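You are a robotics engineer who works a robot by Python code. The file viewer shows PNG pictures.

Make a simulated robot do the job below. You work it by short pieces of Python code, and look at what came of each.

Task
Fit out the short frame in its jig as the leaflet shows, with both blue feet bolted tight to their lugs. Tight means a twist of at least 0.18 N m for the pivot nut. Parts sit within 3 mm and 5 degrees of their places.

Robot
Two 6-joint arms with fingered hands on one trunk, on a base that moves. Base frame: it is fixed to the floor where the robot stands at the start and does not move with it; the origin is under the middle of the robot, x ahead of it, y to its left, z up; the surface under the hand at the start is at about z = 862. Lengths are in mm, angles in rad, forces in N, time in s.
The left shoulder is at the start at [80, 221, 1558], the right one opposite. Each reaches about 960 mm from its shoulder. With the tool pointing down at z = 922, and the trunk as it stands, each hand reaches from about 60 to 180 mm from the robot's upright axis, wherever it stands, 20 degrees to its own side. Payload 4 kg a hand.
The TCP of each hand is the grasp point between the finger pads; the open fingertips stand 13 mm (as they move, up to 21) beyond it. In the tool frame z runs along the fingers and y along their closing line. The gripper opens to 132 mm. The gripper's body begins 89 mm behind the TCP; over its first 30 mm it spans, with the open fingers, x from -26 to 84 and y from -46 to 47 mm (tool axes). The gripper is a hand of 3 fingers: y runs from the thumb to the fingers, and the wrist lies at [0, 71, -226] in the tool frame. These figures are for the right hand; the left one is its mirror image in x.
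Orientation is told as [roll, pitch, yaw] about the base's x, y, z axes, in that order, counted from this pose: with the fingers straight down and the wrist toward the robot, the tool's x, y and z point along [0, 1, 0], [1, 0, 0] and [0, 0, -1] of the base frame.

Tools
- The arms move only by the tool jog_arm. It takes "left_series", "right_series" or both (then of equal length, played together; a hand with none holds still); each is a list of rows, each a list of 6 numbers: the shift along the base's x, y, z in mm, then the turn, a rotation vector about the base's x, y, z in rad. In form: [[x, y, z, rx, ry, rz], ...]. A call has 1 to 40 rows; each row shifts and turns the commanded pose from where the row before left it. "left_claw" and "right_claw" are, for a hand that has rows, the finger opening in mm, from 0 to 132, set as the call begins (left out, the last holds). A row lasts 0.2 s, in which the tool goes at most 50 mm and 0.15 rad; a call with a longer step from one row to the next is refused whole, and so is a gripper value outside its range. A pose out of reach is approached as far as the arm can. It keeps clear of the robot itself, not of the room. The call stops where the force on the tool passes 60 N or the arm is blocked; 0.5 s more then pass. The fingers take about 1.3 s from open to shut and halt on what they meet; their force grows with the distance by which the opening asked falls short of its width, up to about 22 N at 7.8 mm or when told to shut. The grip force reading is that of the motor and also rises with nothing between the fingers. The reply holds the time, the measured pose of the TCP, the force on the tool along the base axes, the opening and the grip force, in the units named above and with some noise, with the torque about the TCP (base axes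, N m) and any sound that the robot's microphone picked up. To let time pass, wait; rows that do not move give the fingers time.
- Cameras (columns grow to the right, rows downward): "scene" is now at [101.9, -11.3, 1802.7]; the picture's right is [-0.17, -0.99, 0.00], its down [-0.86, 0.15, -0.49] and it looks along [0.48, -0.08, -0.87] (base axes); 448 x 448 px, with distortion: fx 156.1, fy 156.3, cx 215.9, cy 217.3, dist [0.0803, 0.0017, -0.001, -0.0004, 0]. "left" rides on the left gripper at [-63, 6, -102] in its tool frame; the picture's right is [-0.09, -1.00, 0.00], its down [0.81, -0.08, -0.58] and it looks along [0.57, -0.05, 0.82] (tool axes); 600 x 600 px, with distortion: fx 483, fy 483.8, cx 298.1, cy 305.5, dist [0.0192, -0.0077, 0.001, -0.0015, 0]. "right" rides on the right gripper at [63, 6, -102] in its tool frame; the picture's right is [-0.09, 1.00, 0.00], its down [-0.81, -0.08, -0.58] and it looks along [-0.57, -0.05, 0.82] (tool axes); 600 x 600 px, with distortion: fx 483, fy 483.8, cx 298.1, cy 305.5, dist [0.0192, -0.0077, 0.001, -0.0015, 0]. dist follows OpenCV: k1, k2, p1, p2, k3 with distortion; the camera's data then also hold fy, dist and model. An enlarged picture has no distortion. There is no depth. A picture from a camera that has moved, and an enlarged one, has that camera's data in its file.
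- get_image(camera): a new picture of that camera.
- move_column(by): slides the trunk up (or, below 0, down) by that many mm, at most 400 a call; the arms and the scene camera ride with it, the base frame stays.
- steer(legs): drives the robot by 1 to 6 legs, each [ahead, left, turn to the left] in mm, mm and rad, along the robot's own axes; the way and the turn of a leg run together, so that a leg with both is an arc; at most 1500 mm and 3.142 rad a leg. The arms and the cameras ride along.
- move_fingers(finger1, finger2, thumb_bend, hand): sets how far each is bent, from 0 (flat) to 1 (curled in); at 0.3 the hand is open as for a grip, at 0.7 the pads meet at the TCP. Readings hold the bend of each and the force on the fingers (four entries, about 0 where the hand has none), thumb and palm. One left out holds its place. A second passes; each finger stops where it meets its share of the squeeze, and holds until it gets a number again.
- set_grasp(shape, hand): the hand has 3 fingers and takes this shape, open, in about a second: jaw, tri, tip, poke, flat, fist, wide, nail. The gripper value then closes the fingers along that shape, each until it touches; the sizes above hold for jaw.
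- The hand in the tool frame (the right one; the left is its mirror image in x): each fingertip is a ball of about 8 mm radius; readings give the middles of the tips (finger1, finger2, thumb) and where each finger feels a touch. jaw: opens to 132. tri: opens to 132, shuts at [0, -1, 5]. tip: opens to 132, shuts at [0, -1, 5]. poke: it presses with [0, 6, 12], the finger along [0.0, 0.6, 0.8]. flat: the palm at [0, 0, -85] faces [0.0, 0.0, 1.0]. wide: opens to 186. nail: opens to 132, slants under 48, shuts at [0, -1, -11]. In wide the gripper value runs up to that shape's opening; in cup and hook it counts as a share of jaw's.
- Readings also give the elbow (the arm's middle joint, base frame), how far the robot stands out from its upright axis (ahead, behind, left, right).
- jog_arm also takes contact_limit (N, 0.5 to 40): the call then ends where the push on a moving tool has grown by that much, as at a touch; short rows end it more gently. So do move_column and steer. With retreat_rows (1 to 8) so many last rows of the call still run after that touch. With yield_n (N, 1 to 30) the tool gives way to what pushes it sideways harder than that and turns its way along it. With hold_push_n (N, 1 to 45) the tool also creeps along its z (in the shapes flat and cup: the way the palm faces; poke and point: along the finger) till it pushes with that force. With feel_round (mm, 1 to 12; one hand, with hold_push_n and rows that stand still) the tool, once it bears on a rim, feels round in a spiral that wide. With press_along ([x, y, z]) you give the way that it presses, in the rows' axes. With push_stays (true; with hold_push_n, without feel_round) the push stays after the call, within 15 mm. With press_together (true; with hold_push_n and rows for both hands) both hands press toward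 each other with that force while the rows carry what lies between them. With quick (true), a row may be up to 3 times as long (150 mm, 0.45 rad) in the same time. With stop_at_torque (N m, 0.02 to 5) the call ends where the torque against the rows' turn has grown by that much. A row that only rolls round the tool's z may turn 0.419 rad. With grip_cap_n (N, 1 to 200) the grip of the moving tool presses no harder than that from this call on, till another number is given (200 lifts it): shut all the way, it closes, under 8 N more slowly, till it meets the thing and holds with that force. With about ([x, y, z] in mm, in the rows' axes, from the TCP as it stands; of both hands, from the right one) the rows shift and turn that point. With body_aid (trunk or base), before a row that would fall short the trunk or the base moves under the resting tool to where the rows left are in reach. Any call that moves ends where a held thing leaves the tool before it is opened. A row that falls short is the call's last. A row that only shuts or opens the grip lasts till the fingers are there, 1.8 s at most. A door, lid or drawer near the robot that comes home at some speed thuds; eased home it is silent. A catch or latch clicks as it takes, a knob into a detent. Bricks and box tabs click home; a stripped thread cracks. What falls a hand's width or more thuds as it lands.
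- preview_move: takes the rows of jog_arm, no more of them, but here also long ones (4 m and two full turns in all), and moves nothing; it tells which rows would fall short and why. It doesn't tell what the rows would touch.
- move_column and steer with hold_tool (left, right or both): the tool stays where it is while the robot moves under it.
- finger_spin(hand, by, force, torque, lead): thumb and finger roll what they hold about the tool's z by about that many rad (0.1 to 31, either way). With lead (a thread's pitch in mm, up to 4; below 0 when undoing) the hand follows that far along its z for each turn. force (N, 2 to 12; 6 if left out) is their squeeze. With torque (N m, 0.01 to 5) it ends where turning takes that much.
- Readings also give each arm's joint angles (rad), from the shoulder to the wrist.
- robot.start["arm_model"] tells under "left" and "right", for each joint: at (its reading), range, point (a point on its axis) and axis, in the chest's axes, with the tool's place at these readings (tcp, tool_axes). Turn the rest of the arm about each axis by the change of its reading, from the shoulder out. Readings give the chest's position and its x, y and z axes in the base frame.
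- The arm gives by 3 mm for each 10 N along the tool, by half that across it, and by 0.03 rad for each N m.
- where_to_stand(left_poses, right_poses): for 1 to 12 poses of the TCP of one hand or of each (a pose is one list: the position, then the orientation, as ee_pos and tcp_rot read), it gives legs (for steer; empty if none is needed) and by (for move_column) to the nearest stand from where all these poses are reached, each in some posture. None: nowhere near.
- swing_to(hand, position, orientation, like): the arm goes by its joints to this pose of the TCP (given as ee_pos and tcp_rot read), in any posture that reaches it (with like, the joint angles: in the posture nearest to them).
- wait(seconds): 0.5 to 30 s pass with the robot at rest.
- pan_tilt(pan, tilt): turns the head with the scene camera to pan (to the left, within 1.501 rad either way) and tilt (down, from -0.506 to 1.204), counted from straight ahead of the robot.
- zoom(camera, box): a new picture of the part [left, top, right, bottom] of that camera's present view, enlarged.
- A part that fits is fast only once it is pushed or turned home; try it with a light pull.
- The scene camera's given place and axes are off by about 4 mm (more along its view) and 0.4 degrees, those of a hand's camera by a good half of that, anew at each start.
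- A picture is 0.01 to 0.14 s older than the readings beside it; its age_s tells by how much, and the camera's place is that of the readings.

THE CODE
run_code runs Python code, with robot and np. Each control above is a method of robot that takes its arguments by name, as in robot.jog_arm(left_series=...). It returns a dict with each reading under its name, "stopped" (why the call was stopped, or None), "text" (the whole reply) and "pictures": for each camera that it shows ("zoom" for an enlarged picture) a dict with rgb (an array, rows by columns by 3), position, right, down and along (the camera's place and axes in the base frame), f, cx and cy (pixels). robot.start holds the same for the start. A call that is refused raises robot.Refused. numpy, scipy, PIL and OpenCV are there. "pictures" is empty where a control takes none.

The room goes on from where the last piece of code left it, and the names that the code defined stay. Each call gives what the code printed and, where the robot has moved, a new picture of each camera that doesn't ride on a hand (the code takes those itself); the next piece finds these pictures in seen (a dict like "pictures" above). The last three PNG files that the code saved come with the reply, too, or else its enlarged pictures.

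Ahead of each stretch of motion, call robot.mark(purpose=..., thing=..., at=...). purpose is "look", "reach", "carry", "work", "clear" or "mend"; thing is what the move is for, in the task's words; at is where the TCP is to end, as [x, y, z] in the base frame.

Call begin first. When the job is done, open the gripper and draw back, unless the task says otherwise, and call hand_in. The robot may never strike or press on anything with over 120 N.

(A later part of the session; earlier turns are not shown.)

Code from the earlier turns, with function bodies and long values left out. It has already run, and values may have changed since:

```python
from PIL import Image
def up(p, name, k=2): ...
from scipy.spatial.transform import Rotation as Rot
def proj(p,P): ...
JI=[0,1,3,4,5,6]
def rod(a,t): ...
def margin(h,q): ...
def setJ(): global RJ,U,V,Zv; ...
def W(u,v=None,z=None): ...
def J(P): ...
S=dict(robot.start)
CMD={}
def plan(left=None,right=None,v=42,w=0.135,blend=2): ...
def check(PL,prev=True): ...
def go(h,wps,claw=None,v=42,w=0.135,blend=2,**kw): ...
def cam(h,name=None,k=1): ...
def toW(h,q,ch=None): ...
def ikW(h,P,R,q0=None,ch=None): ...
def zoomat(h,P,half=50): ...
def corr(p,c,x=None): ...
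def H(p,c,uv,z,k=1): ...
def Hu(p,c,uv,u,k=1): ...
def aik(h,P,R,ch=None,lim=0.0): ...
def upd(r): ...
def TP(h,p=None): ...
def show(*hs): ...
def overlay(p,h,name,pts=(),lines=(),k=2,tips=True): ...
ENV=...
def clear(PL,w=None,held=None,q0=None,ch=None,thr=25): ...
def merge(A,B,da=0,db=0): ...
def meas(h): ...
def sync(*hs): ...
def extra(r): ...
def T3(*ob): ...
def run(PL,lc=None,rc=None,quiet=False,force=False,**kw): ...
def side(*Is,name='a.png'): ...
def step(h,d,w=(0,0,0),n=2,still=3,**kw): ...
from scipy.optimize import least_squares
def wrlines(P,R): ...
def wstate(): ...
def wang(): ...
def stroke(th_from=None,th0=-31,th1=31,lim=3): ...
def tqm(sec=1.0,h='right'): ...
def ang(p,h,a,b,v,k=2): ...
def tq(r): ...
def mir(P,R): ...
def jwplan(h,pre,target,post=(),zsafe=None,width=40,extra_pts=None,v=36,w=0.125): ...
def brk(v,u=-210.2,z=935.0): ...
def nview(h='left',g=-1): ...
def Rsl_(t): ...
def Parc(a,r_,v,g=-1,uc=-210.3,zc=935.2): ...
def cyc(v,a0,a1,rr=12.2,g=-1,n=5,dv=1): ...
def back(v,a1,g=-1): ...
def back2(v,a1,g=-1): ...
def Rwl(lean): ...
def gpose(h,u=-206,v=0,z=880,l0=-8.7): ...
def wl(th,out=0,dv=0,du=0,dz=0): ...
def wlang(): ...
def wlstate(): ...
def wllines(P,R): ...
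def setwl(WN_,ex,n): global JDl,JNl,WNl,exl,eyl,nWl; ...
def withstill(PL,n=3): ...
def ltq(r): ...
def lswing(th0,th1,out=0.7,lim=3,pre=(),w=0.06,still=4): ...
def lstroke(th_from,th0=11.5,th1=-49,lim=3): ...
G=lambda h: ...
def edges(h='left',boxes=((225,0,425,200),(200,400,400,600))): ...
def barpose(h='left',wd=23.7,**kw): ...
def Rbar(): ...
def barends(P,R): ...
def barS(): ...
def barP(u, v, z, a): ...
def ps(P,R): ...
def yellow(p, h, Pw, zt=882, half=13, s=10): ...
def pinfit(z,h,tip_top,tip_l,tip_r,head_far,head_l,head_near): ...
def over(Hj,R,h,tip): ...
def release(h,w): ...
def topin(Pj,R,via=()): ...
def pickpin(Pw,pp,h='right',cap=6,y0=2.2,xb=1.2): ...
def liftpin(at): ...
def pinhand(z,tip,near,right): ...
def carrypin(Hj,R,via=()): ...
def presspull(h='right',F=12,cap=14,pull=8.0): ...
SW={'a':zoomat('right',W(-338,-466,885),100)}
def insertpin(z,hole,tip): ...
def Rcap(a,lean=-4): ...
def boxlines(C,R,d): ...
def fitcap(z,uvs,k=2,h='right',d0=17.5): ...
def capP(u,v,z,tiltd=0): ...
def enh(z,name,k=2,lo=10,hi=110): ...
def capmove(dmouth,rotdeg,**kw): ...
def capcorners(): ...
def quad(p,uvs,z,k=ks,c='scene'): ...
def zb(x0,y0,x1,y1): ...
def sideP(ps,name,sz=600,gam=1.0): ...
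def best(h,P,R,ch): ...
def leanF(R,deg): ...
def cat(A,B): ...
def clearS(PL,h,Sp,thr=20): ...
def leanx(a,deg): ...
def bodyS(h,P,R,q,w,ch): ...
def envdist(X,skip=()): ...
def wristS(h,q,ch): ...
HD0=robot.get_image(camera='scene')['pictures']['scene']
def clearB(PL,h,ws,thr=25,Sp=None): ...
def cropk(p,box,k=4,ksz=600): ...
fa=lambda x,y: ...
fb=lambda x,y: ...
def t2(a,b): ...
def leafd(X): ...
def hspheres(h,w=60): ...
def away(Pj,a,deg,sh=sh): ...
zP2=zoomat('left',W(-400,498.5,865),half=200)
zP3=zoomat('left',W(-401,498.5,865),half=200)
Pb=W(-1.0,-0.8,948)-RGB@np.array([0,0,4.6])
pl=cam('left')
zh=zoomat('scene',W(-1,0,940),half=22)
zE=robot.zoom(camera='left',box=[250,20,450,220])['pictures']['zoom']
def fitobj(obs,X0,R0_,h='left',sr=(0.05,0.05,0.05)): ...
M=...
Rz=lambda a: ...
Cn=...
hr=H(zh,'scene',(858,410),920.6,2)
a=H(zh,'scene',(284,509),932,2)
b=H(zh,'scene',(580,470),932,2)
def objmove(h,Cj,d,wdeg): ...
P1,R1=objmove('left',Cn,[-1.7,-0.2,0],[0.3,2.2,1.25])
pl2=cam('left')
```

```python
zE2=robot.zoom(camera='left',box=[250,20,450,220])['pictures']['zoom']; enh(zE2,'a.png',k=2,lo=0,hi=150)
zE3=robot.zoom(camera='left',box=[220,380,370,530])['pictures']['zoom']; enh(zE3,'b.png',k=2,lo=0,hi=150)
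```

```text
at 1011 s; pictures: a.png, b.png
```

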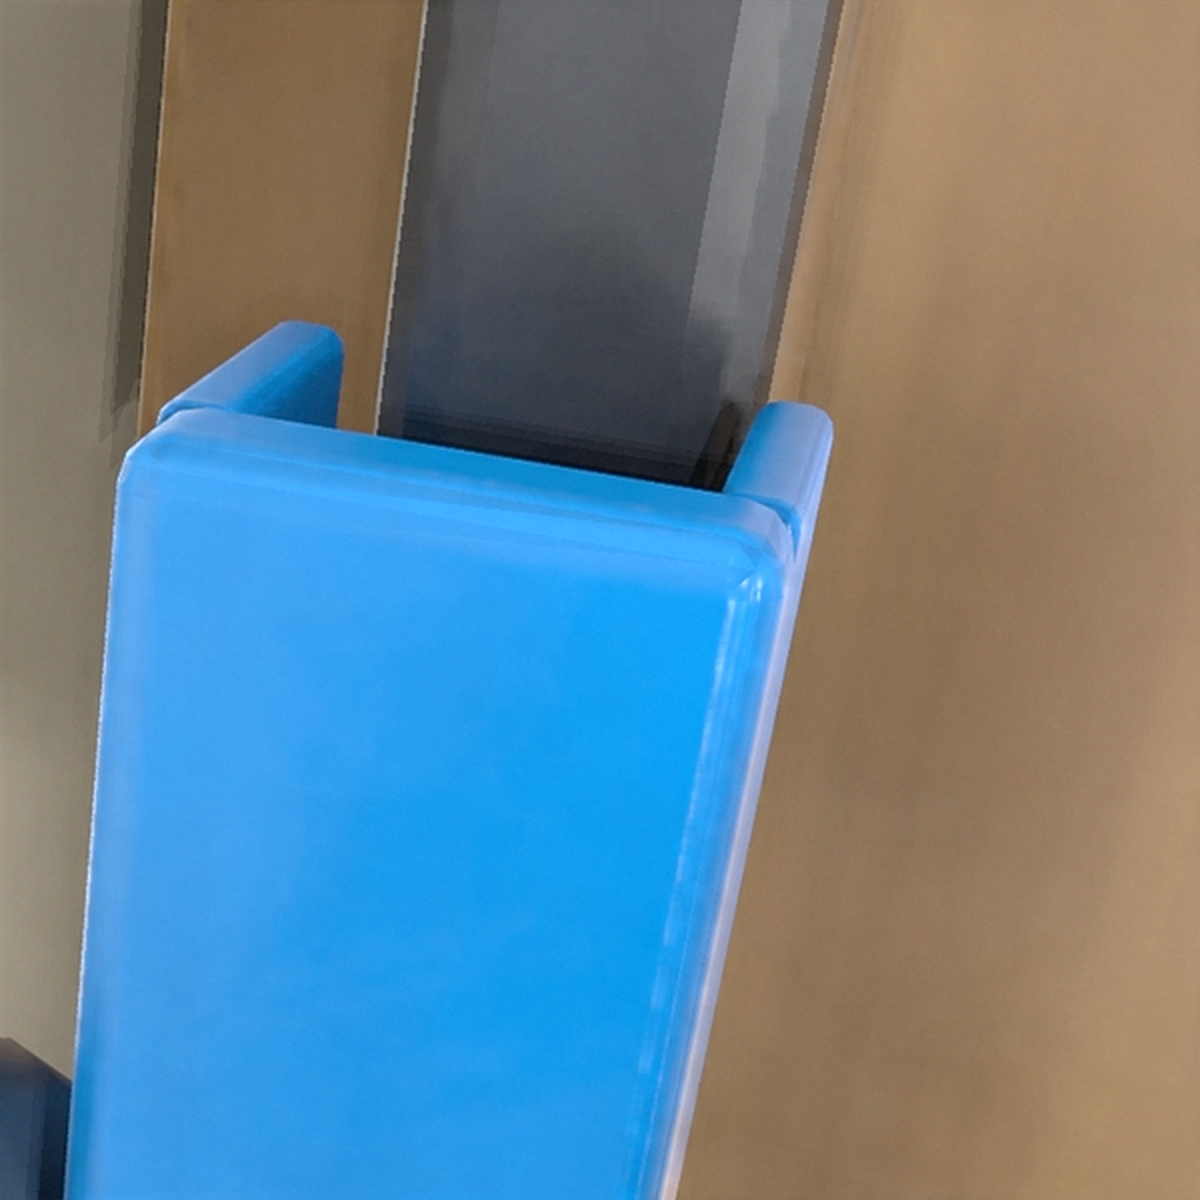

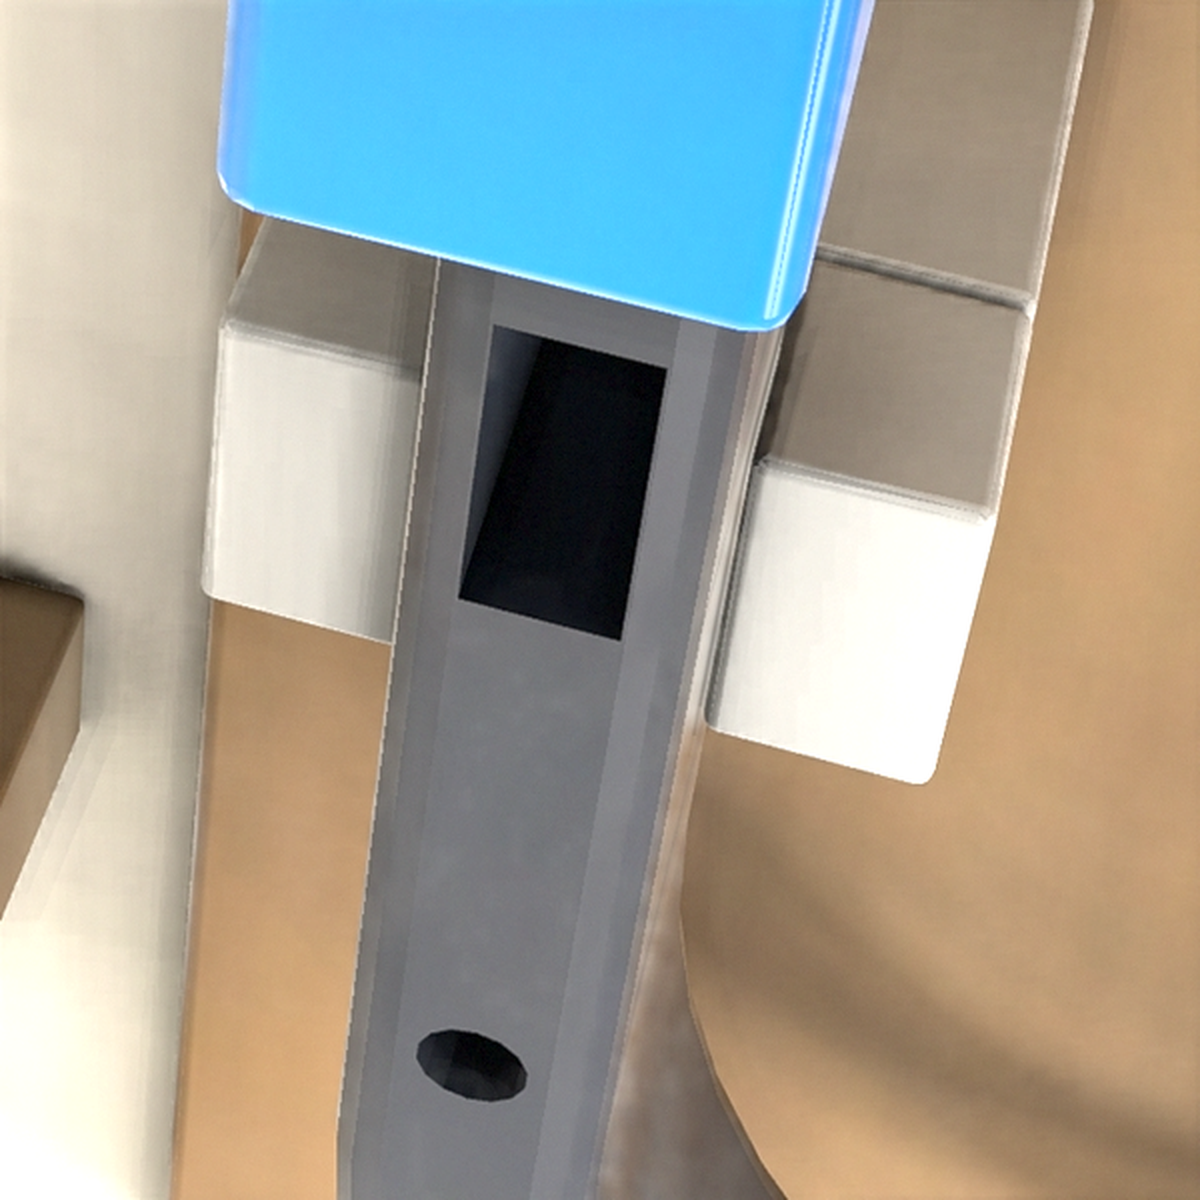

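```python
Cn,Rn_=fitobj([(zE3,uv,2,M[k]) for k,uv in dict(ef=(216,200),en=(798,345)).items()]+[(zE2,uv,2,M[k]) for k,uv in dict(fo=(283,317),fi=(346,327),ni=(766,398),no=(836,411),tf=(121,420),tn=(796,530)).items()],np.array([-1,-1,921.]),np.eye(3))
for zt in (920.6,922):
    print('--',zt); quad(zE3,[(495,325),(667,370),(621,640),(459,598)],zt,k=2,c='left'); print('hole',H(zE3,'left',(471,1065),zt,2))
    print('flat top edges near end',H(zE2,'left',(500,0),zt,2),H(zE2,'left',(741,0),zt,2),H(zE2,'left',(680,370),zt,2),'silh',H(zE2,'left',(424,0),zt-1.3,2),H(zE2,'left',(378,433),zt-1.3,2),H(zE2,'left',(828,0),zt-2.6,2),H(zE2,'left',(762,380),zt-2.6,2))
    print('flat top edges far end',H(zE3,'left',(492,280),zt,2),H(zE3,'left',(682,320),zt,2))
print('feet inner',J(W(Cn+Rn_@np.array([8.4,-45,0]))),Cn+Rn_@np.array([-8.4,-45,0]),Cn+Rn_@np.array([8.4,45,0]),Cn+Rn_@np.array([-8.4,45,0]))
```

```text
C [ -0.94  -1.9  923.36] rot(deg about u,v,z) [ 0.19 -0.02 -0.06] res mm [ 0.2 -0.  -0.2  0.  -0.3  0.  -0.   0.1  0.1  0.   0.2 -0.   0.1 -0.1 -0.1  0. ]
-- 920.6
   [[3.1, 74.5], [-5.5, 74.5], [-5.5, 95.0], [3.0, 95.0]] c [ -1.2  84.7 920.6] sides [8.5, 20.4, 8.5, 20.6] long dir 0.0
hole [ -1.18 135.01 920.6 ]
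flat top edges near end [  3.43 -58.52 920.6 ] [ -5.51 -59.64 920.6 ] [ -5.63 -46.95 920.6 ] silh [  6.55 -58.05 919.3 ] [  6.34 -42.56 919.3 ] [ -8.51 -59.88 918.  ] [ -8.72 -46.64 918.  ]
flat top edges far end [  3.48  71.46 920.6 ] [ -5.75  70.91 920.6 ]
-- 922
   [[2.8, 72.9], [-5.6, 72.9], [-5.6, 93.1], [2.8, 93.2]] c [ -1.4  83.  922. ] sides [8.4, 20.2, 8.4, 20.3] long dir 0.0
hole [ -1.35 132.74 922.  ]
flat top edges near end [  3.21 -58.63 922.  ] [ -5.63 -59.74 922.  ] [ -5.75 -47.19 922.  ] silh [  6.3  -58.16 920.7 ] [  6.08 -42.84 920.7 ] [ -8.6  -59.97 919.4 ] [ -8.81 -46.87 919.4 ]
flat top edges far end [  3.26  69.9  922.  ] [ -5.87  69.35 922.  ]
feet inner [  7.41 -46.91 923.22] [ -9.39 -46.9  923.21] [  7.51  43.09 923.51] [ -9.29  43.1  923.51]
at 1011 s; pictures: none, as the robot has not moved
```

```python
zh2=zoomat('scene',W(-1,-40,925),half=19); enh2=Image.fromarray(zh2['rgb']).resize((1344,1344),Image.LANCZOS); enh2.save('a.png')
```

```text
at 1011 s; pictures: a.png
```

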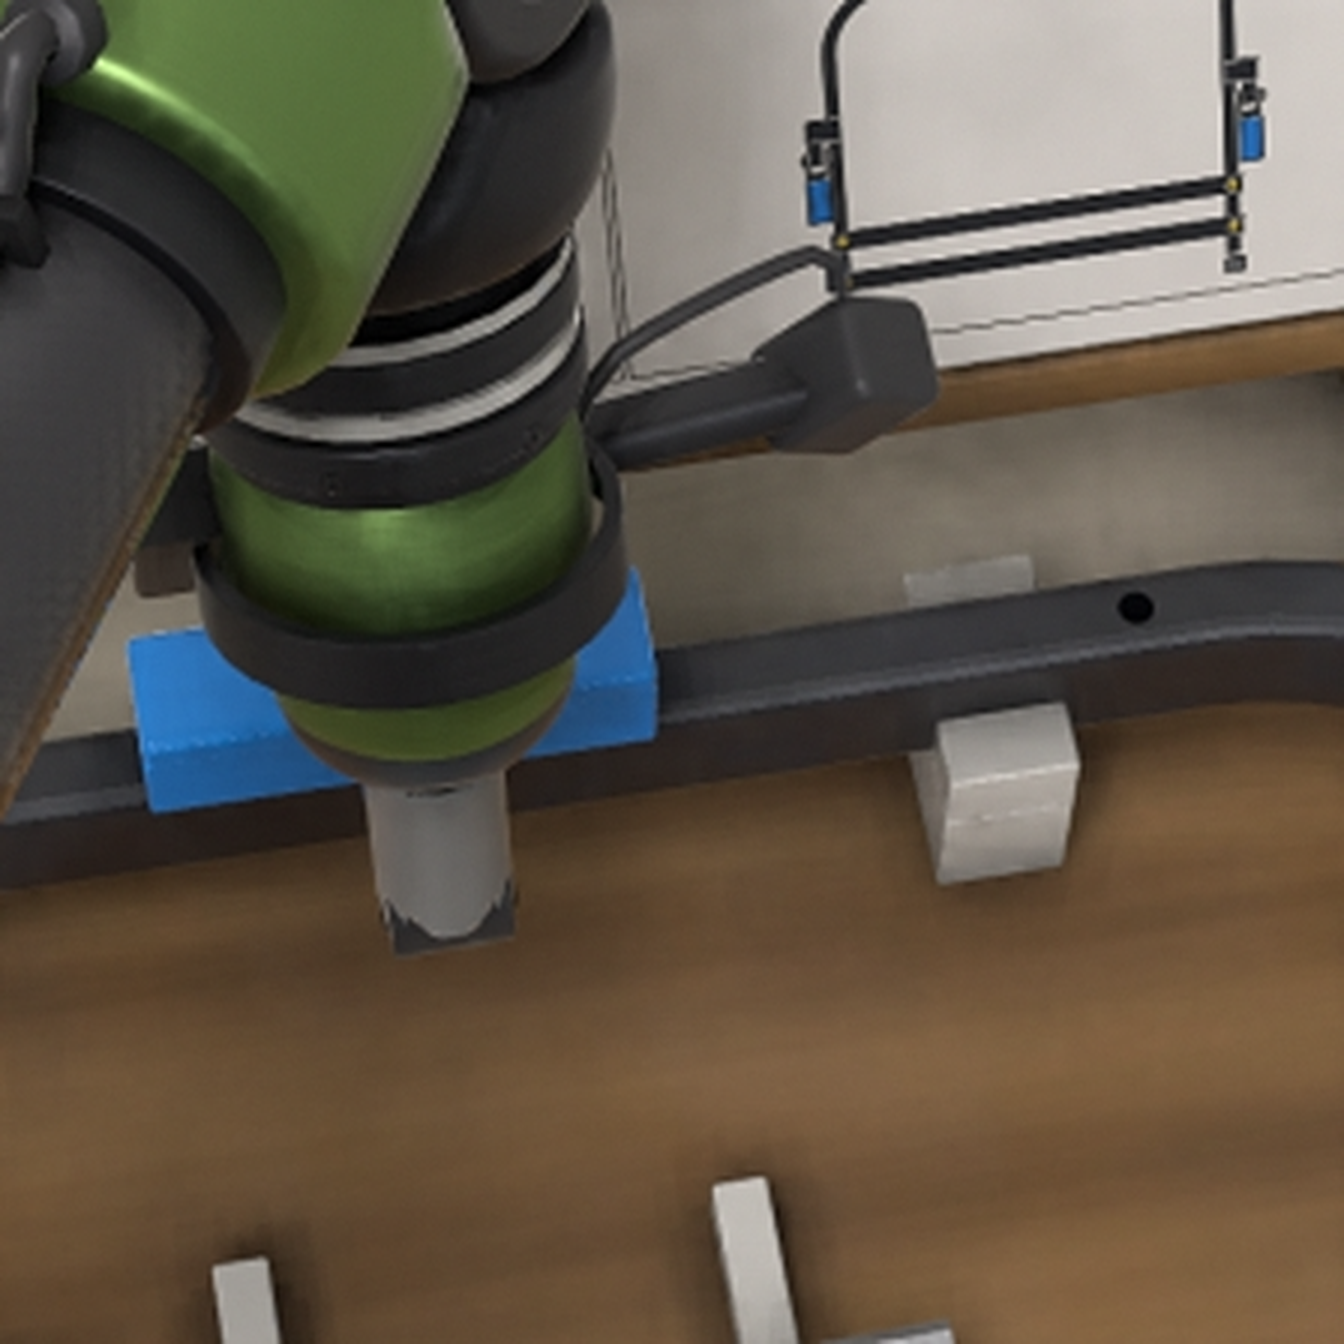

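```python
hr=H(zh2,'scene',(1136,607),920.6,3); a=Hu(zh2,'scene',(151,812),hr[0]-11,3); b=Hu(zh2,'scene',(656,736),hr[0]-11,3)
dv=hr[1]+135.0-(a[1]+b[1])/2; print(hr,a,b,'dv',dv)
dv=float(np.clip(0.7*dv+0.3*1.0,-1.5,1.5))
robot.mark(purpose='work',thing='press the blue grip onto the bow',at=[float(x) for x in Pb-np.array([0,0,30.])])
r=step('left',[-0.55,dv,0],n=2,still=6,hold_push_n=3.5,press_along=[0,0,-1]); show('left'); print(meas('left')[0][2],S['left_touch'])
zE4=robot.zoom(camera='left',box=[250,20,450,220])['pictures']['zoom']; side(cam('left'),zE4,name='a.png')
```

```text
[  -0.48 -136.23  920.6 ] [-11.48  43.12 921.9 ] [-11.48 -46.82 921.14] dv 0.616539746493185
left meanF [-0.31 -0.05 -0.26] fingers [4.9, 3.8, 0.0, 0.1, 9.4, 0.0] T [0.01 0.01 0.02]
right meanF [-0.09  0.06  0.03] fingers [0.0, 0.0, 0.1, 0.1, 0.1, 0.1] T [-0.04  0.04  0.  ]
  t 1013.0 None
left J [ -2.96  -0.18 932.79] err [-0.73 -0.23 -0.4 ] rot err [-0.05 -0.04  0.03] F [-0.83 -0.67 -0.3 ] T [0.01 0.01 0.02] w 19.2 g 10.1 [4.9, 3.8, 0.0, 0.1, 9.4, 0.0] q [-0.53  0.45  1.03  0.26 -1.89  0.58]
 t 1013.0 stopped: None
933.1954998304811 [[-10.4, 10.1, 4.2], [12.4, 11.8, 4.4], [-0.9, -12.3, 5.0]]
at 1013 s; pictures: scene, a.png
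```

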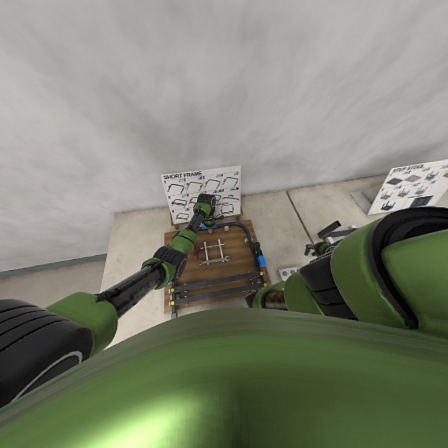

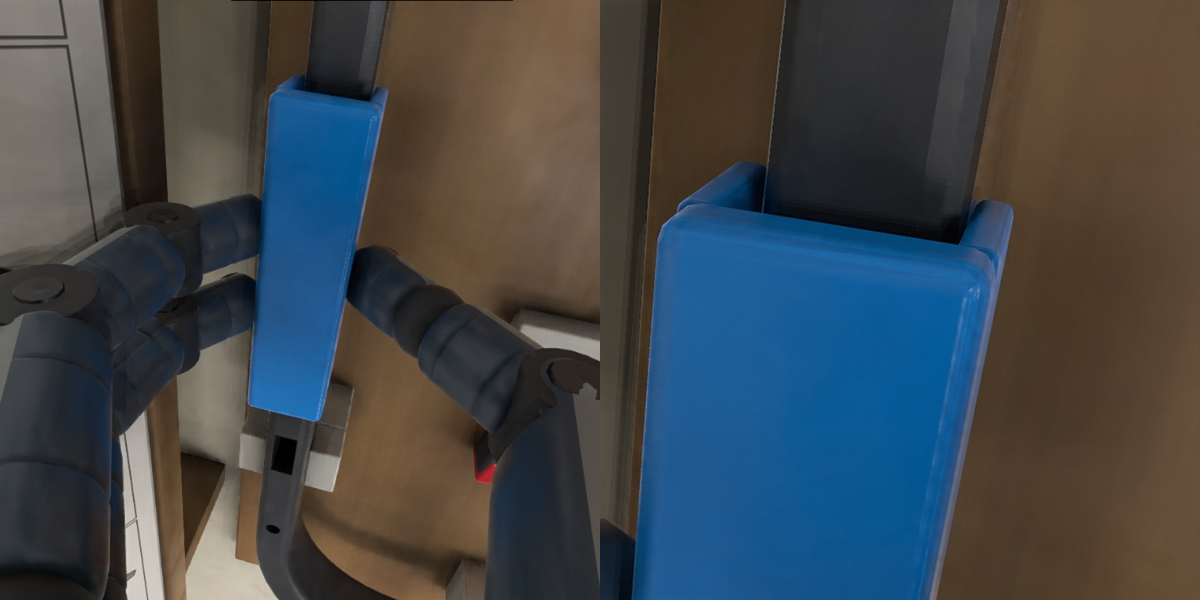

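```python
Pc,Rc=CMD['left']
r=go('left',[(Pc+np.array([0,0,-15.]),Rc)],v=3,blend=0.3,contact_limit=4); extra(r)
print(meas('left')[0][2],S['left_touch'],S['left_finger forces'])
zE5=robot.zoom(camera='left',box=[250,20,450,220])['pictures']['zoom']; side(cam('left'),zE5,name='a.png')
```

```text
left J [ -1.43  -1.28 925.2 ] err [ 0.26 -0.06  0.3 ] rot err [-0.01 -0.01 -0.  ] F [-0.58 -0.41  0.1 ] T [ 0.03  0.07 -0.02] w 19.7 g 10.3 [4.8, 4.5, 0.0, 0.0, 10.0, 0.1] q [-0.53  0.46  0.99  0.26 -1.86  0.57]
 t 1014.7 stopped: stopped in row 6 (left hand): the force on the tool changed by as much as was asked; the commanded pose now lies on the row's line, as far along as the tool got
   > heard: snap
   > stopped in row 6 (left hand): the force on the tool changed by as much as was asked; the commanded pose now lies on the row's line, as far along as the tool got
   > heard: snap
   > stopped in row 6 (left hand): the force on the tool changed by as much as was asked; the commanded pose now lies on the row's line, as far along as the tool got
924.9016601118277 [[-10.8, 10.8, 3.4], [12.4, 11.7, 2.5], [0.4, -12.3, 4.9]] [4.8, 4.5, 0.0, 0.0, 10.0, 0.1]
at 1015 s; pictures: scene, a.png
```

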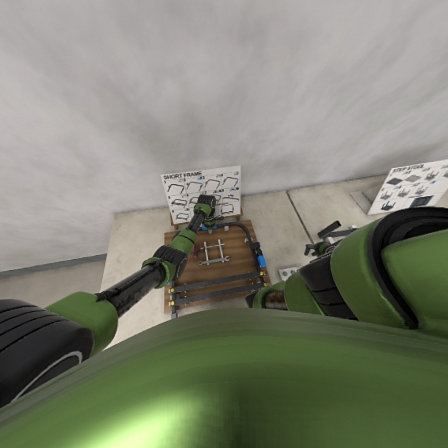

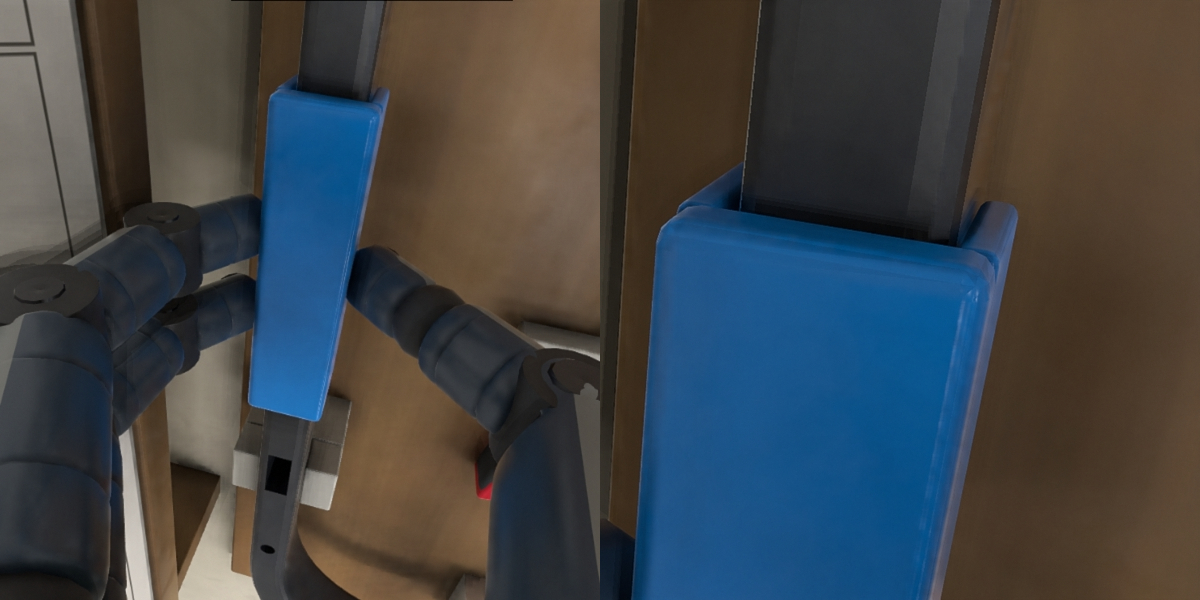

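```python
r=upd(robot.jog_arm(left_series=[[0]*6]*4,hold_push_n=9,press_along=[0,0,-1],grip_cap_n=12)); sync('left'); show('left'); extra(r); z0=meas('left')[0][2]; print(S['left_touch'])
r=step('left',[0,0,7.0],n=2,still=3); print(z0,meas('left')[0][2]); extra(r)
zE6=robot.zoom(camera='left',box=[250,20,450,220])['pictures']['zoom']; side(zE5,zE6,name='a.png')
```

```text
left J [ -3.19  -1.17 923.52] err [-0.16 -0.29  0.01] rot err [-0.03 -0.05  0.01] F [-2.57  1.57  9.6 ] T [0.03 0.06 0.01] w 20.9 g 12.0 [6.5, 5.1, 0.0, 0.0, 14.2, 0.0] q [-0.53  0.46  0.98  0.25 -1.85  0.57]
 t 1015.6 stopped: None
   > left_mean force: [-1.68, 0.27, 6.4]
   > right_mean force: [-0.16, 0.17, -0.1]
[[-11.3, 11.1, 4.5], [12.6, 12.2, 3.5], [0.2, -12.3, 5.6]]
left meanF [-0.64 -1.04 -4.33] fingers [5.5, 4.5, 0.1, 0.0, 10.6, 0.1] T [-0.04  0.08  0.  ]
right meanF [-0.07  0.18 -0.16] fingers [0.1, 0.0, 0.0, 0.1, 0.1, 0.1] T [ 0.04 -0.02 -0.03]
  t 1016.7 None
923.5075607443137 925.81815649766
   > left_mean force: [-0.45, -1.14, -4.33]
   > right_mean force: [-0.1, 0.17, -0.16]
at 1017 s; pictures: scene, a.png
```

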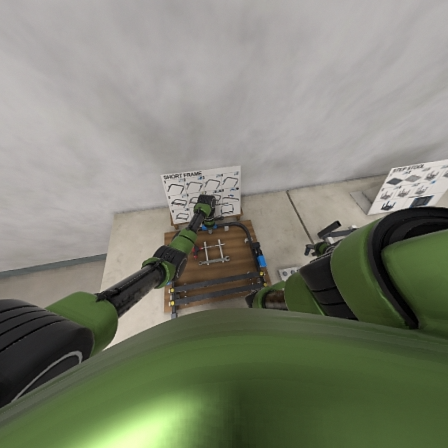

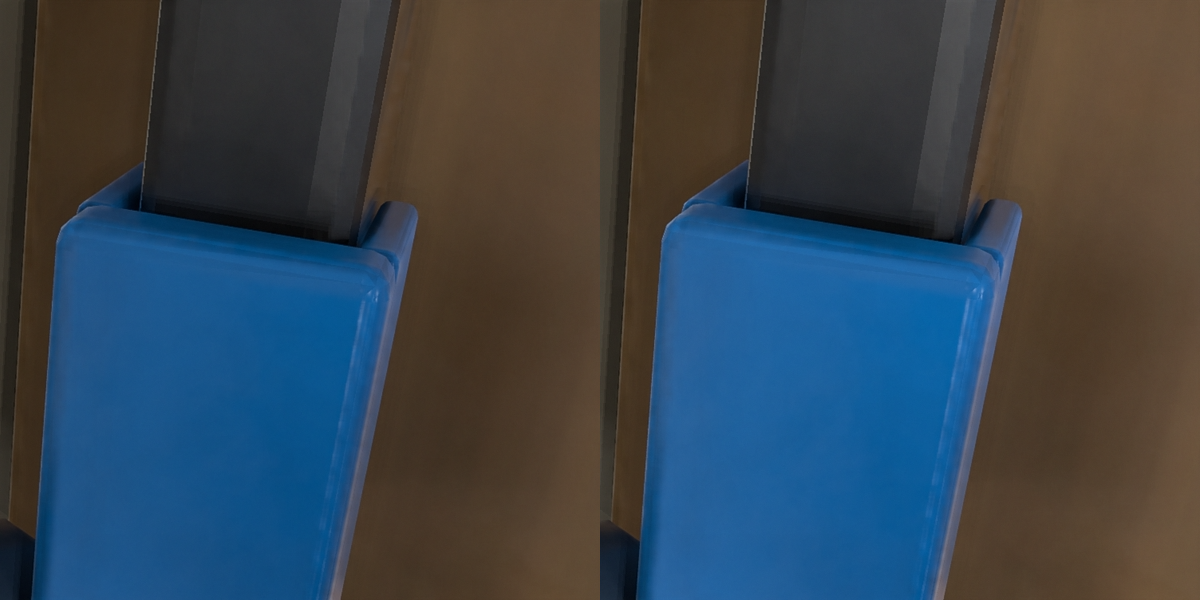

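```python
robot.mark(purpose='clear',thing='blue grip',at=[float(x) for x in W(-130,440,1000)])
release('left',26); show('left'); print(S['left_touch'])
Pc,Rc=CMD['left']
ENV['bluegrip']=[(-12.5,10.5),(-46,44.5),(902,925)]
PLl=plan(left=[(Pc+RJ@np.array([-1.5,0,26]),Rc),away((-30,80,972),355,26),away((-60,260,988),340,31),away((-130,440,1000),320,26)],v=36,w=0.13,blend=1.5)
check(PLl); clearB(PLl,'left',26,thr=30)
RS=Rcap(90,-1.0)
for k,P in (('pick',W(-338.6,-466.4,888)),('hover',W(-338.6,-466.4,930)),('slot',W(-1.2,84,935)),('slotup',W(-1.2,84,975))): print(k,[(q[JI].round(2).tolist(),round(float(margin('right',q)),2)) for q in aik('right',P,RS)])
```

```text
left J [ -1.76  -0.5  925.78] err [-0.13  0.47 -0.01] rot err [ 0.   -0.03 -0.02] F [-0.93  0.47 -0.2 ] T [ 0.01 -0.    0.02] w 24.0 g 0.0 [0.0, 0.1, 0.1, 0.0, 0.4, 0.0] q [-0.53  0.46  1.    0.25 -1.86  0.57]
 t 1018.4 stopped: None
[[-11.6, 11.2, 3.8], [11.4, 12.5, 2.8], [0.3, -11.7, 4.4]]
left 16 rows; end q [ 0.26 -0.24  2.   -0.67 -1.74 -0.94] min margin 0.03@6 max err 0.000 dq 0.21
every row is in reach
left fingertips at the last pose, as now bent (base frame): [[692.0, 271.0, 994.0], [702.0, 289.0, 1005.0], [663.0, 301.0, 994.0]]
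left near: {'bow': (4, 0), 'shelf': (1, 0), 'leaflet': (0, 0), 'bluegrip': (0, 0)}
pick [([1.13, -0.33, 1.78, 2.78, 0.86, 0.6], 0.09), ([1.13, -0.33, 1.78, -0.37, -0.86, -2.54], 0.46)]
hover [([1.13, -0.34, 1.91, 2.81, 0.97, 0.55], 0.05), ([1.13, -0.34, 1.91, -0.33, -0.97, -2.59], 0.41)]
slot [([-0.62, 0.51, 0.9, 2.59, 1.82, 2.17], 0.19), ([-0.62, 0.51, 0.9, -0.55, -1.82, -0.97], 0.19)]
slotup [([-0.62, 0.48, 1.06, 2.57, 1.93, 2.09], 0.08), ([-0.62, 0.48, 1.06, -0.58, -1.93, -1.05], 0.08)]
at 1018 s; pictures: scene
```

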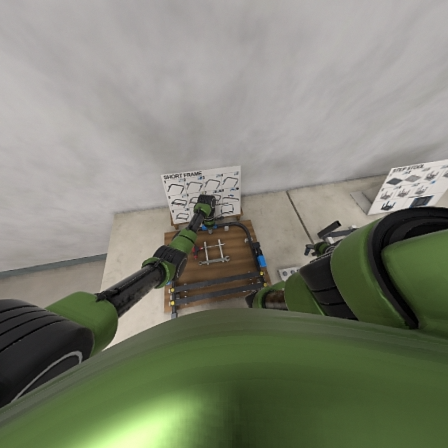

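```python
PR=jwplan('right',[],(W(-338.6,-468,960),RS,[1.13,-0.34,2.0,-0.32,-1.05,-2.62]),post=[(W(-338.6,-467.5,915),RS)],zsafe=1000,width=44,v=46,w=0.145)
check(PR); clearB(PR,'right',44,thr=60)
print([J(P).round(0).tolist() for P in PR['right'][1][::2]])
```

```text
right 26 rows ok
right 26 rows; end q [ 1.14 -0.33  1.86 -0.34 -0.93 -2.58] min margin 0.39@23 max err 0.001 dq 0.16
every row is in reach
right fingertips at the last pose, as now bent (base frame): [[615.0, -615.0, 910.0], [639.0, -611.0, 910.0], [636.0, -667.0, 910.0]]
right near: {'table': (50, 26), 'tray': (13, 26), 'stool': (40, 19)}
[[-305.0, -461.0, 1011.0], [-270.0, -482.0, 1025.0], [-230.0, -511.0, 1051.0], [-201.0, -541.0, 1087.0], [-190.0, -571.0, 1125.0], [-198.0, -601.0, 1157.0], [-224.0, -626.0, 1173.0], [-261.0, -642.0, 1163.0], [-296.0, -642.0, 1132.0], [-322.0, -624.0, 1086.0], [-337.0, -588.0, 1038.0], [-342.0, -540.0, 996.0], [-340.0, -483.0, 966.0], [-339.0, -467.0, 915.0]]
at 1018 s; pictures: scene
```

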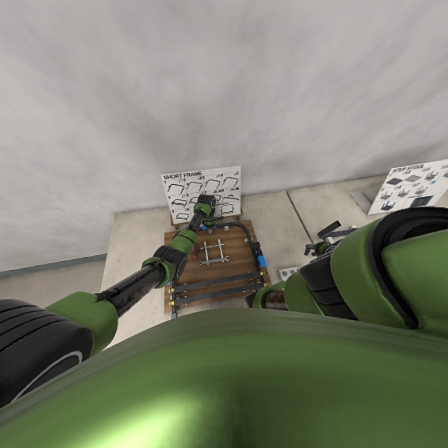

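```python
HD1=robot.get_image(camera='scene')['pictures']['scene']
def crp(p,box,k=8): 
    I=Image.fromarray(p['rgb'].astype('uint8')).crop(box); return I.resize((I.width*k,I.height*k),Image.LANCZOS)
crp(HD0,(285,155,400,250)).save('a.png')
zst=robot.zoom(camera='scene',box=[285,190,385,290])['pictures']['zoom']; up(zst,'b.png',2)
```

```text
at 1018 s; pictures: a.png, b.png
```

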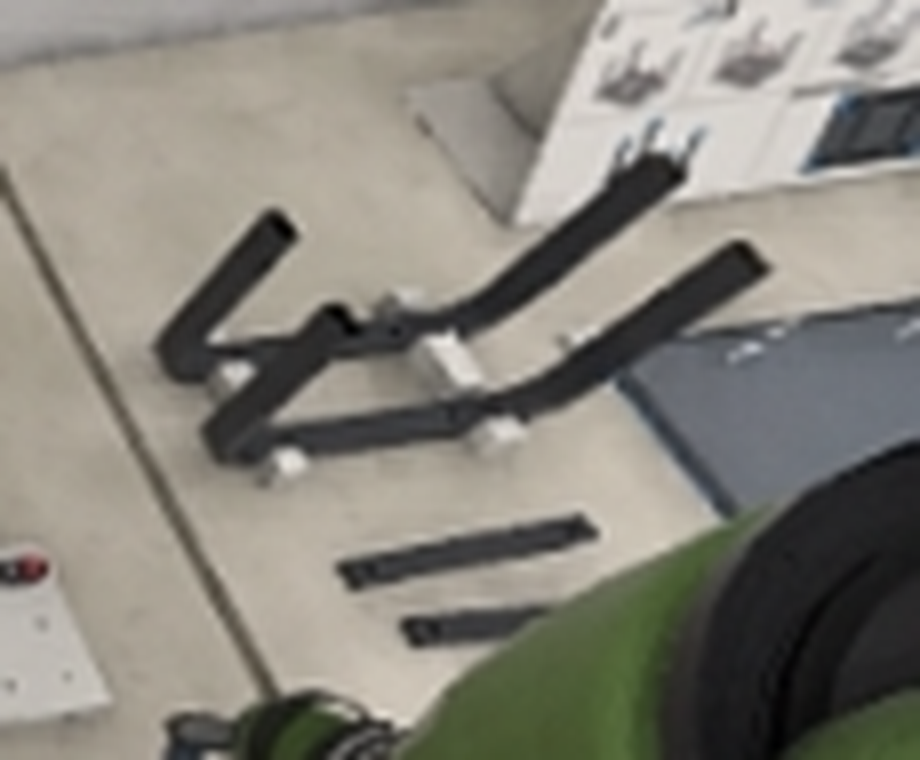

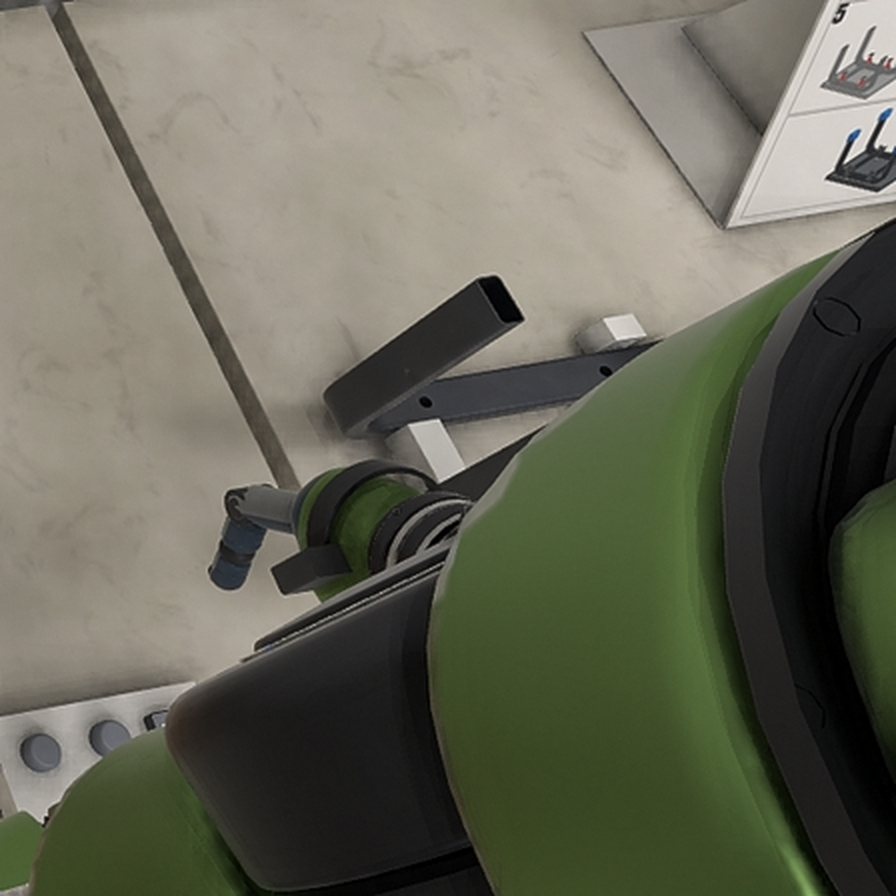

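```python
f0=lambda x,y:(285+(x+.5)/8-.5,155+(y+.5)/8-.5)
X,e=T3((HD0,'scene',f0(278,225),1),(zst,'scene',(500,298),2)); print(X,e)
Xn=H(HD0,'scene',f0(340,318),X[2]); print('near tip',Xn,'foot',H(HD0,'scene',f0(225,445),870))
ENV['stool']=[(Xn[0]-25,X[0]+25),(-1100,max(X[1],Xn[1])+20),(0,X[2]+10)]; print(ENV['stool'])
clearB(PR,'right',44,thr=80)
PL=merge(PLl,PR,db=0); clear(PL,w={'right':44,'left':26})
```

```text
[-157.85 -657.99 1055.85] [1.73, 1.73]
near tip [-247.32 -656.75 1055.85] foot [-244.02 -682.21  870.  ]
[(np.float64(-272.3173891089956), np.float64(-132.84952601801962)), (-1100, np.float64(-636.7477841009533)), (0, np.float64(1065.8475656441854))]
right near: {'table': (50, 26), 'tray': (13, 26), 'stool': (30, 17)}
left near: {'bow': (4, 0), 'shelf': (1, 0), 'leaflet': (0, 0), 'bluegrip': (0, 0)}
right near: {'tray': (13, 26)}
arm-arm min 227 at row 24 of 26
at 1018 s; pictures: none, as the robot has not moved
```

```python
q0=np.array(S['right_joint angles'],float); q1=q0.copy(); q1[JI]=[1.13,-0.34,2.0,-0.32,-1.05,-2.62]
q1,_=ikW('right',W(-338.6,-468,960),RS,q1)
wps=[]
for s in np.linspace(0,1,25)[1:]:
    q=q0+(q1-q0)*s; b=np.sin(np.pi*s**1.3); q[JI[0]]+=0.12*b; q[JI[2]]+=0.07*b; wps.append(toW('right',q))
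wps[-1]=(W(-338.6,-468,960),RS); wps.append((W(-338.6,-467.5,915),RS))
PR=plan(right=wps,v=46,w=0.145,blend=1.5); check(PR); clearB(PR,'right',44,thr=80)
PL=merge(PLl,PR); print(robot.preview_move(left_series=PL['left'][0],right_series=PL['right'][0])['text'][:150])
```

```text
right 25 rows; end q [ 1.14 -0.33  1.86 -0.34 -0.93 -2.58] min margin 0.39@22 max err 0.000 dq 0.20
right hand would fall short: row 15, 16, 17, 18, 19, 20, 21, 22 (row 15: the arm can't take that pose from this posture; short by 16.0 mm and 0.087 rad; another posture of the arm reaches the last pose; with body_aid the robot looks for a place from which the rows are in reach)
right fingertips at the last pose, as now bent (base frame): [[615.0, -615.0, 910.0], [639.0, -611.0, 910.0], [636.0, -667.0, 910.0]]
right near: {'table': (50, 25), 'tray': (13, 25), 'stool': (57, 7)}
right hand would fall short: row 15, 16, 17, 18, 19, 20, 21, 22 (row 15: the arm can't take that pose from this posture; short by 16.0 mm and 0.087 ra
at 1018 s; pictures: scene
```

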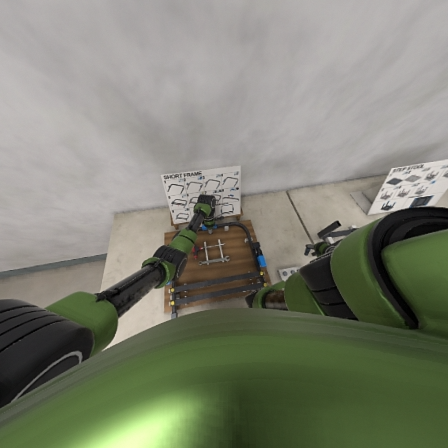

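```python
ok=None
for n_,w_,bl,am in ((24,0.135,1,1),(30,0.125,0.5,1),(36,0.115,0.5,1),(30,0.125,0.5,0.8),(36,0.105,0.3,0.8),(20,0.14,1.5,0.7)):
    wps=[]
    for s in np.linspace(0,1,n_+1)[1:]:
        q=q0+(q1-q0)*s; b=am*np.sin(np.pi*s**1.3); q[JI[0]]+=0.12*b; q[JI[2]]+=0.07*b; wps.append(toW('right',q))
    wps[-1]=(W(-338.6,-468,960),RS); wps.append((W(-338.6,-467.5,915),RS))
    PR=plan(right=wps,v=46,w=w_,blend=bl); t=robot.preview_move(right_series=PR['right'][0])['text']; print(n_,w_,bl,am,len(PR['right'][0]),t[:70])
    if t.startswith('every'):
        PL=merge(PLl,PR); t=robot.preview_move(left_series=PL['left'][0],right_series=PL['right'][0])['text']; print('  both:',t[:60])
        if t.startswith('every'): ok=PL; break
if ok: check(PR,prev=False); clearB(PR,'right',44,thr=80)
```

```text
24 0.135 1 1 26 right hand would fall short: row 16 (row 16: the arm can't take that p
30 0.125 0.5 1 28 every row is in reach
right fingertips at the last pose, as now bent (
  both: every row is in reach
left fingertips at the last pose, as n
right 28 rows; end q [ 1.14 -0.33  1.86 -0.34 -0.93 -2.58] min margin 0.38@26 max err 0.000 dq 0.13
right near: {'table': (50, 28), 'tray': (13, 28), 'stool': (58, 7)}
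at 1018 s; pictures: scene
```

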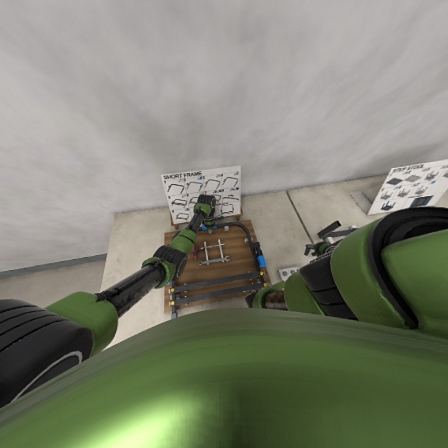

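```python
robot.mark(purpose='reach',thing='switch (right hand); left hand draws back',at=[float(x) for x in W(-338.6,-467,888)])
r=run(ok,rc=44)
pr=cam('right'); zS=zoomat('right',W(-338.6,-455,882),half=150); overlay(zS,'right','a.png',k=2); print(S['right_fingertips'])
HG=zoomat('scene',W(-1,30,925),half=22); up(HG,'b.png',2)
```

```text
left J [-132.32  440.56 1002.32] err [-2.32  0.56  2.32] rot err [-0.05 -0.03 -0.05] F [-0.06  0.21  0.  ] T [ 0.01  0.01 -0.01] w 26.2 g 0.1 [0.0, 0.0, 0.1, 0.0, 0.0, 0.1] q [ 0.27 -0.25  2.01 -0.67 -1.74 -0.94]
right J [-339.36 -466.76  915.19] err [-0.76  0.74  0.19] rot err [-0.02 -0.02  0.09] F [ 0.19 -1.25 -0.1 ] T [-0.04 -0.02  0.  ] w 43.1 g 0.1 [0.1, 0.0, 0.0, 0.0, 0.0, 0.0] q [ 1.14 -0.34  1.87 -0.33 -0.93 -2.59]
 t 1024.5 stopped: None
[[11.3, 29.8, 4.5], [-11.8, 30.5, 4.7], [-0.4, -30.4, 3.6]]
at 1025 s; pictures: scene, a.png, b.png
```

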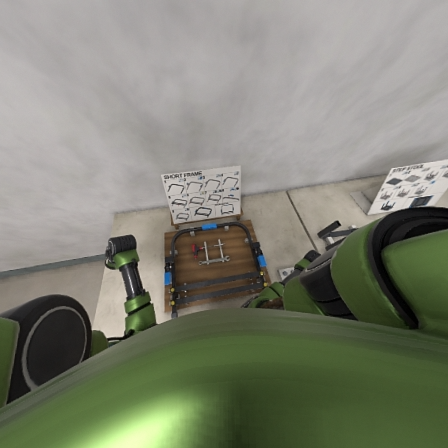

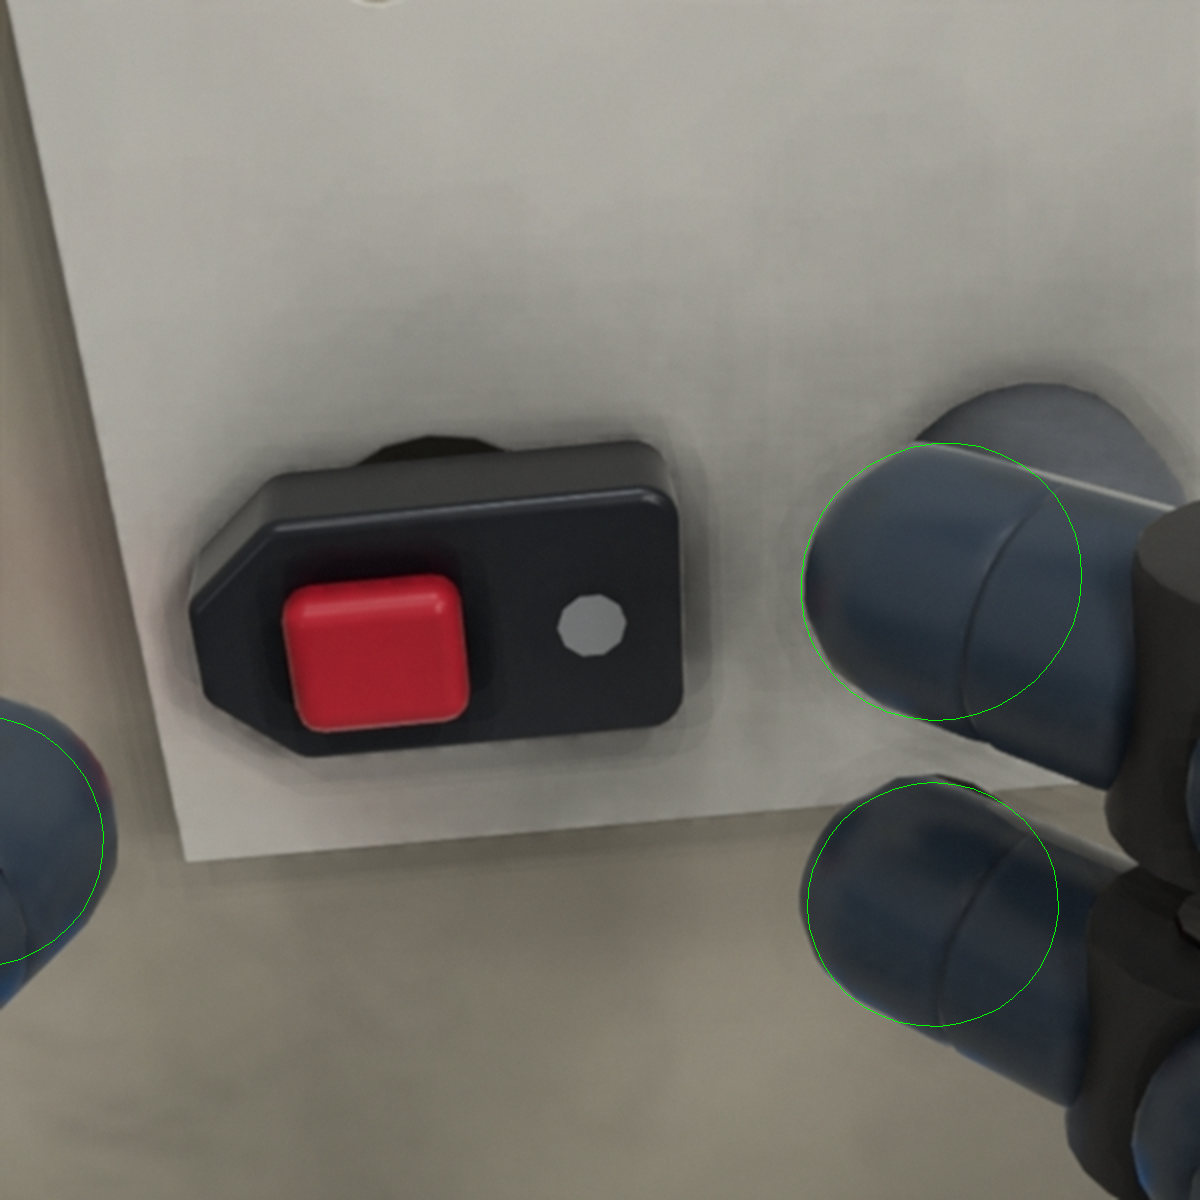

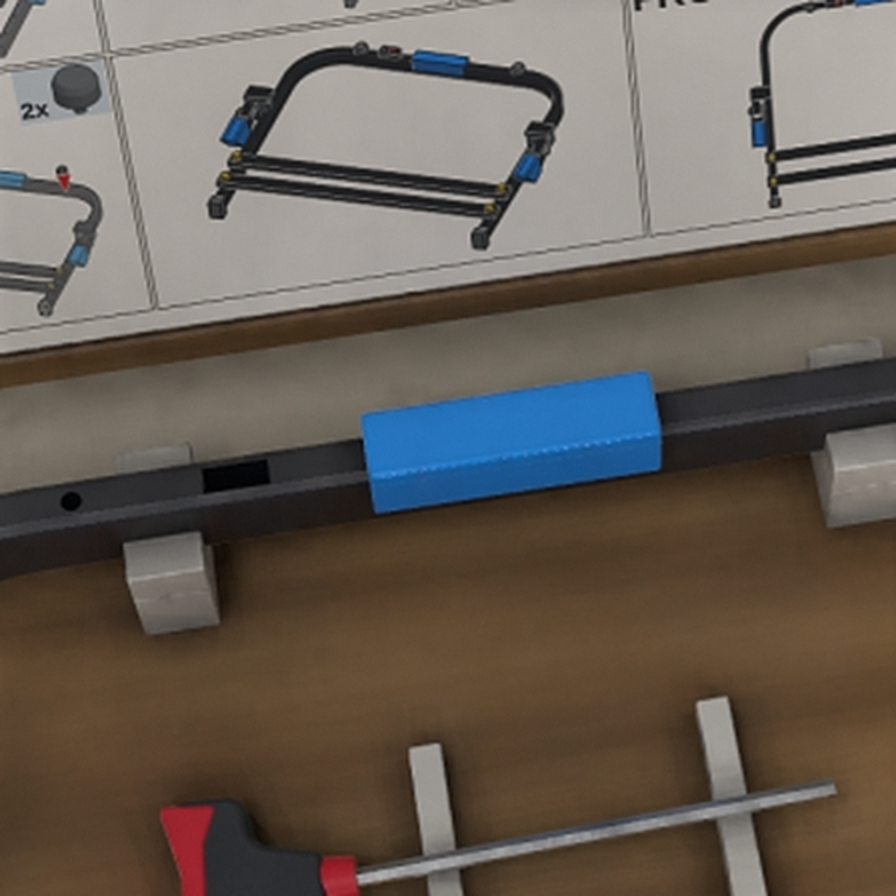

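```python
P,R=TP('right',zS); print(J(P))
print('near bottom',H(zS,'right',(275,473),874,2),H(zS,'right',(645,439),874,2))
for zt in (881,882,883,884):
    top=np.array([H(zS,'right',p_,zt,2) for p_ in((190,603),(267,519),(680,482),(686,724),(306,757),(205,700))]); print(zt,top[:,:2].round(1).tolist())
print('hole chord',H(zS,'right',(357,464),874,2),H(zS,'right',(510,450),874,2),'apex',H(zS,'right',(437,436),874,2))
print('dot',T3((zS,'right',(592,625),2),(SW['c'],'right',(629,832),2)))
print('bumper base near',H(zS,'right',(1040,383),874,2),H(zS,'right',(915,440),874,2),H(zS,'right',(1160,462),874,2))
zBm=zoomat('right',W(-338.6,-397,882),half=150); up(zBm,'a.png',2)
print('tray corner',H(zS,'right',(185,861),874,2),'pin hole',H(zS,'right',(375,3),874,2))
```

```text
[-339.36 -466.76  915.19]
near bottom [-346.94 -478.93  874.  ] [-346.84 -450.66  874.  ]
881 [[-340.1, -486.0], [-346.2, -479.2], [-346.0, -448.8], [-325.9, -448.8], [-326.0, -479.1], [-331.8, -486.2]]
882 [[-340.6, -485.8], [-346.6, -479.1], [-346.4, -448.9], [-326.4, -448.9], [-326.5, -479.0], [-332.4, -486.1]]
883 [[-341.0, -485.7], [-347.0, -479.0], [-346.9, -449.0], [-327.0, -449.0], [-327.1, -478.9], [-332.9, -485.9]]
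884 [[-341.5, -485.5], [-347.4, -478.9], [-347.3, -449.1], [-327.6, -449.2], [-327.7, -478.7], [-333.4, -485.7]]
hole chord [-347.03 -472.62  874.  ] [-346.98 -460.92  874.  ] apex [-348.62 -466.33  874.  ]
dot (array([-338.21, -456.03,  887.19]), [0.11, 0.11])
bumper base near [-348.26 -421.01  874.  ] [-344.73 -430.17  874.  ] [-341.1  -411.28  874.  ]
tray corner [-312.87 -491.8   874.  ] pin hole [-378.74 -467.54  874.  ]
at 1025 s; pictures: a.png
```

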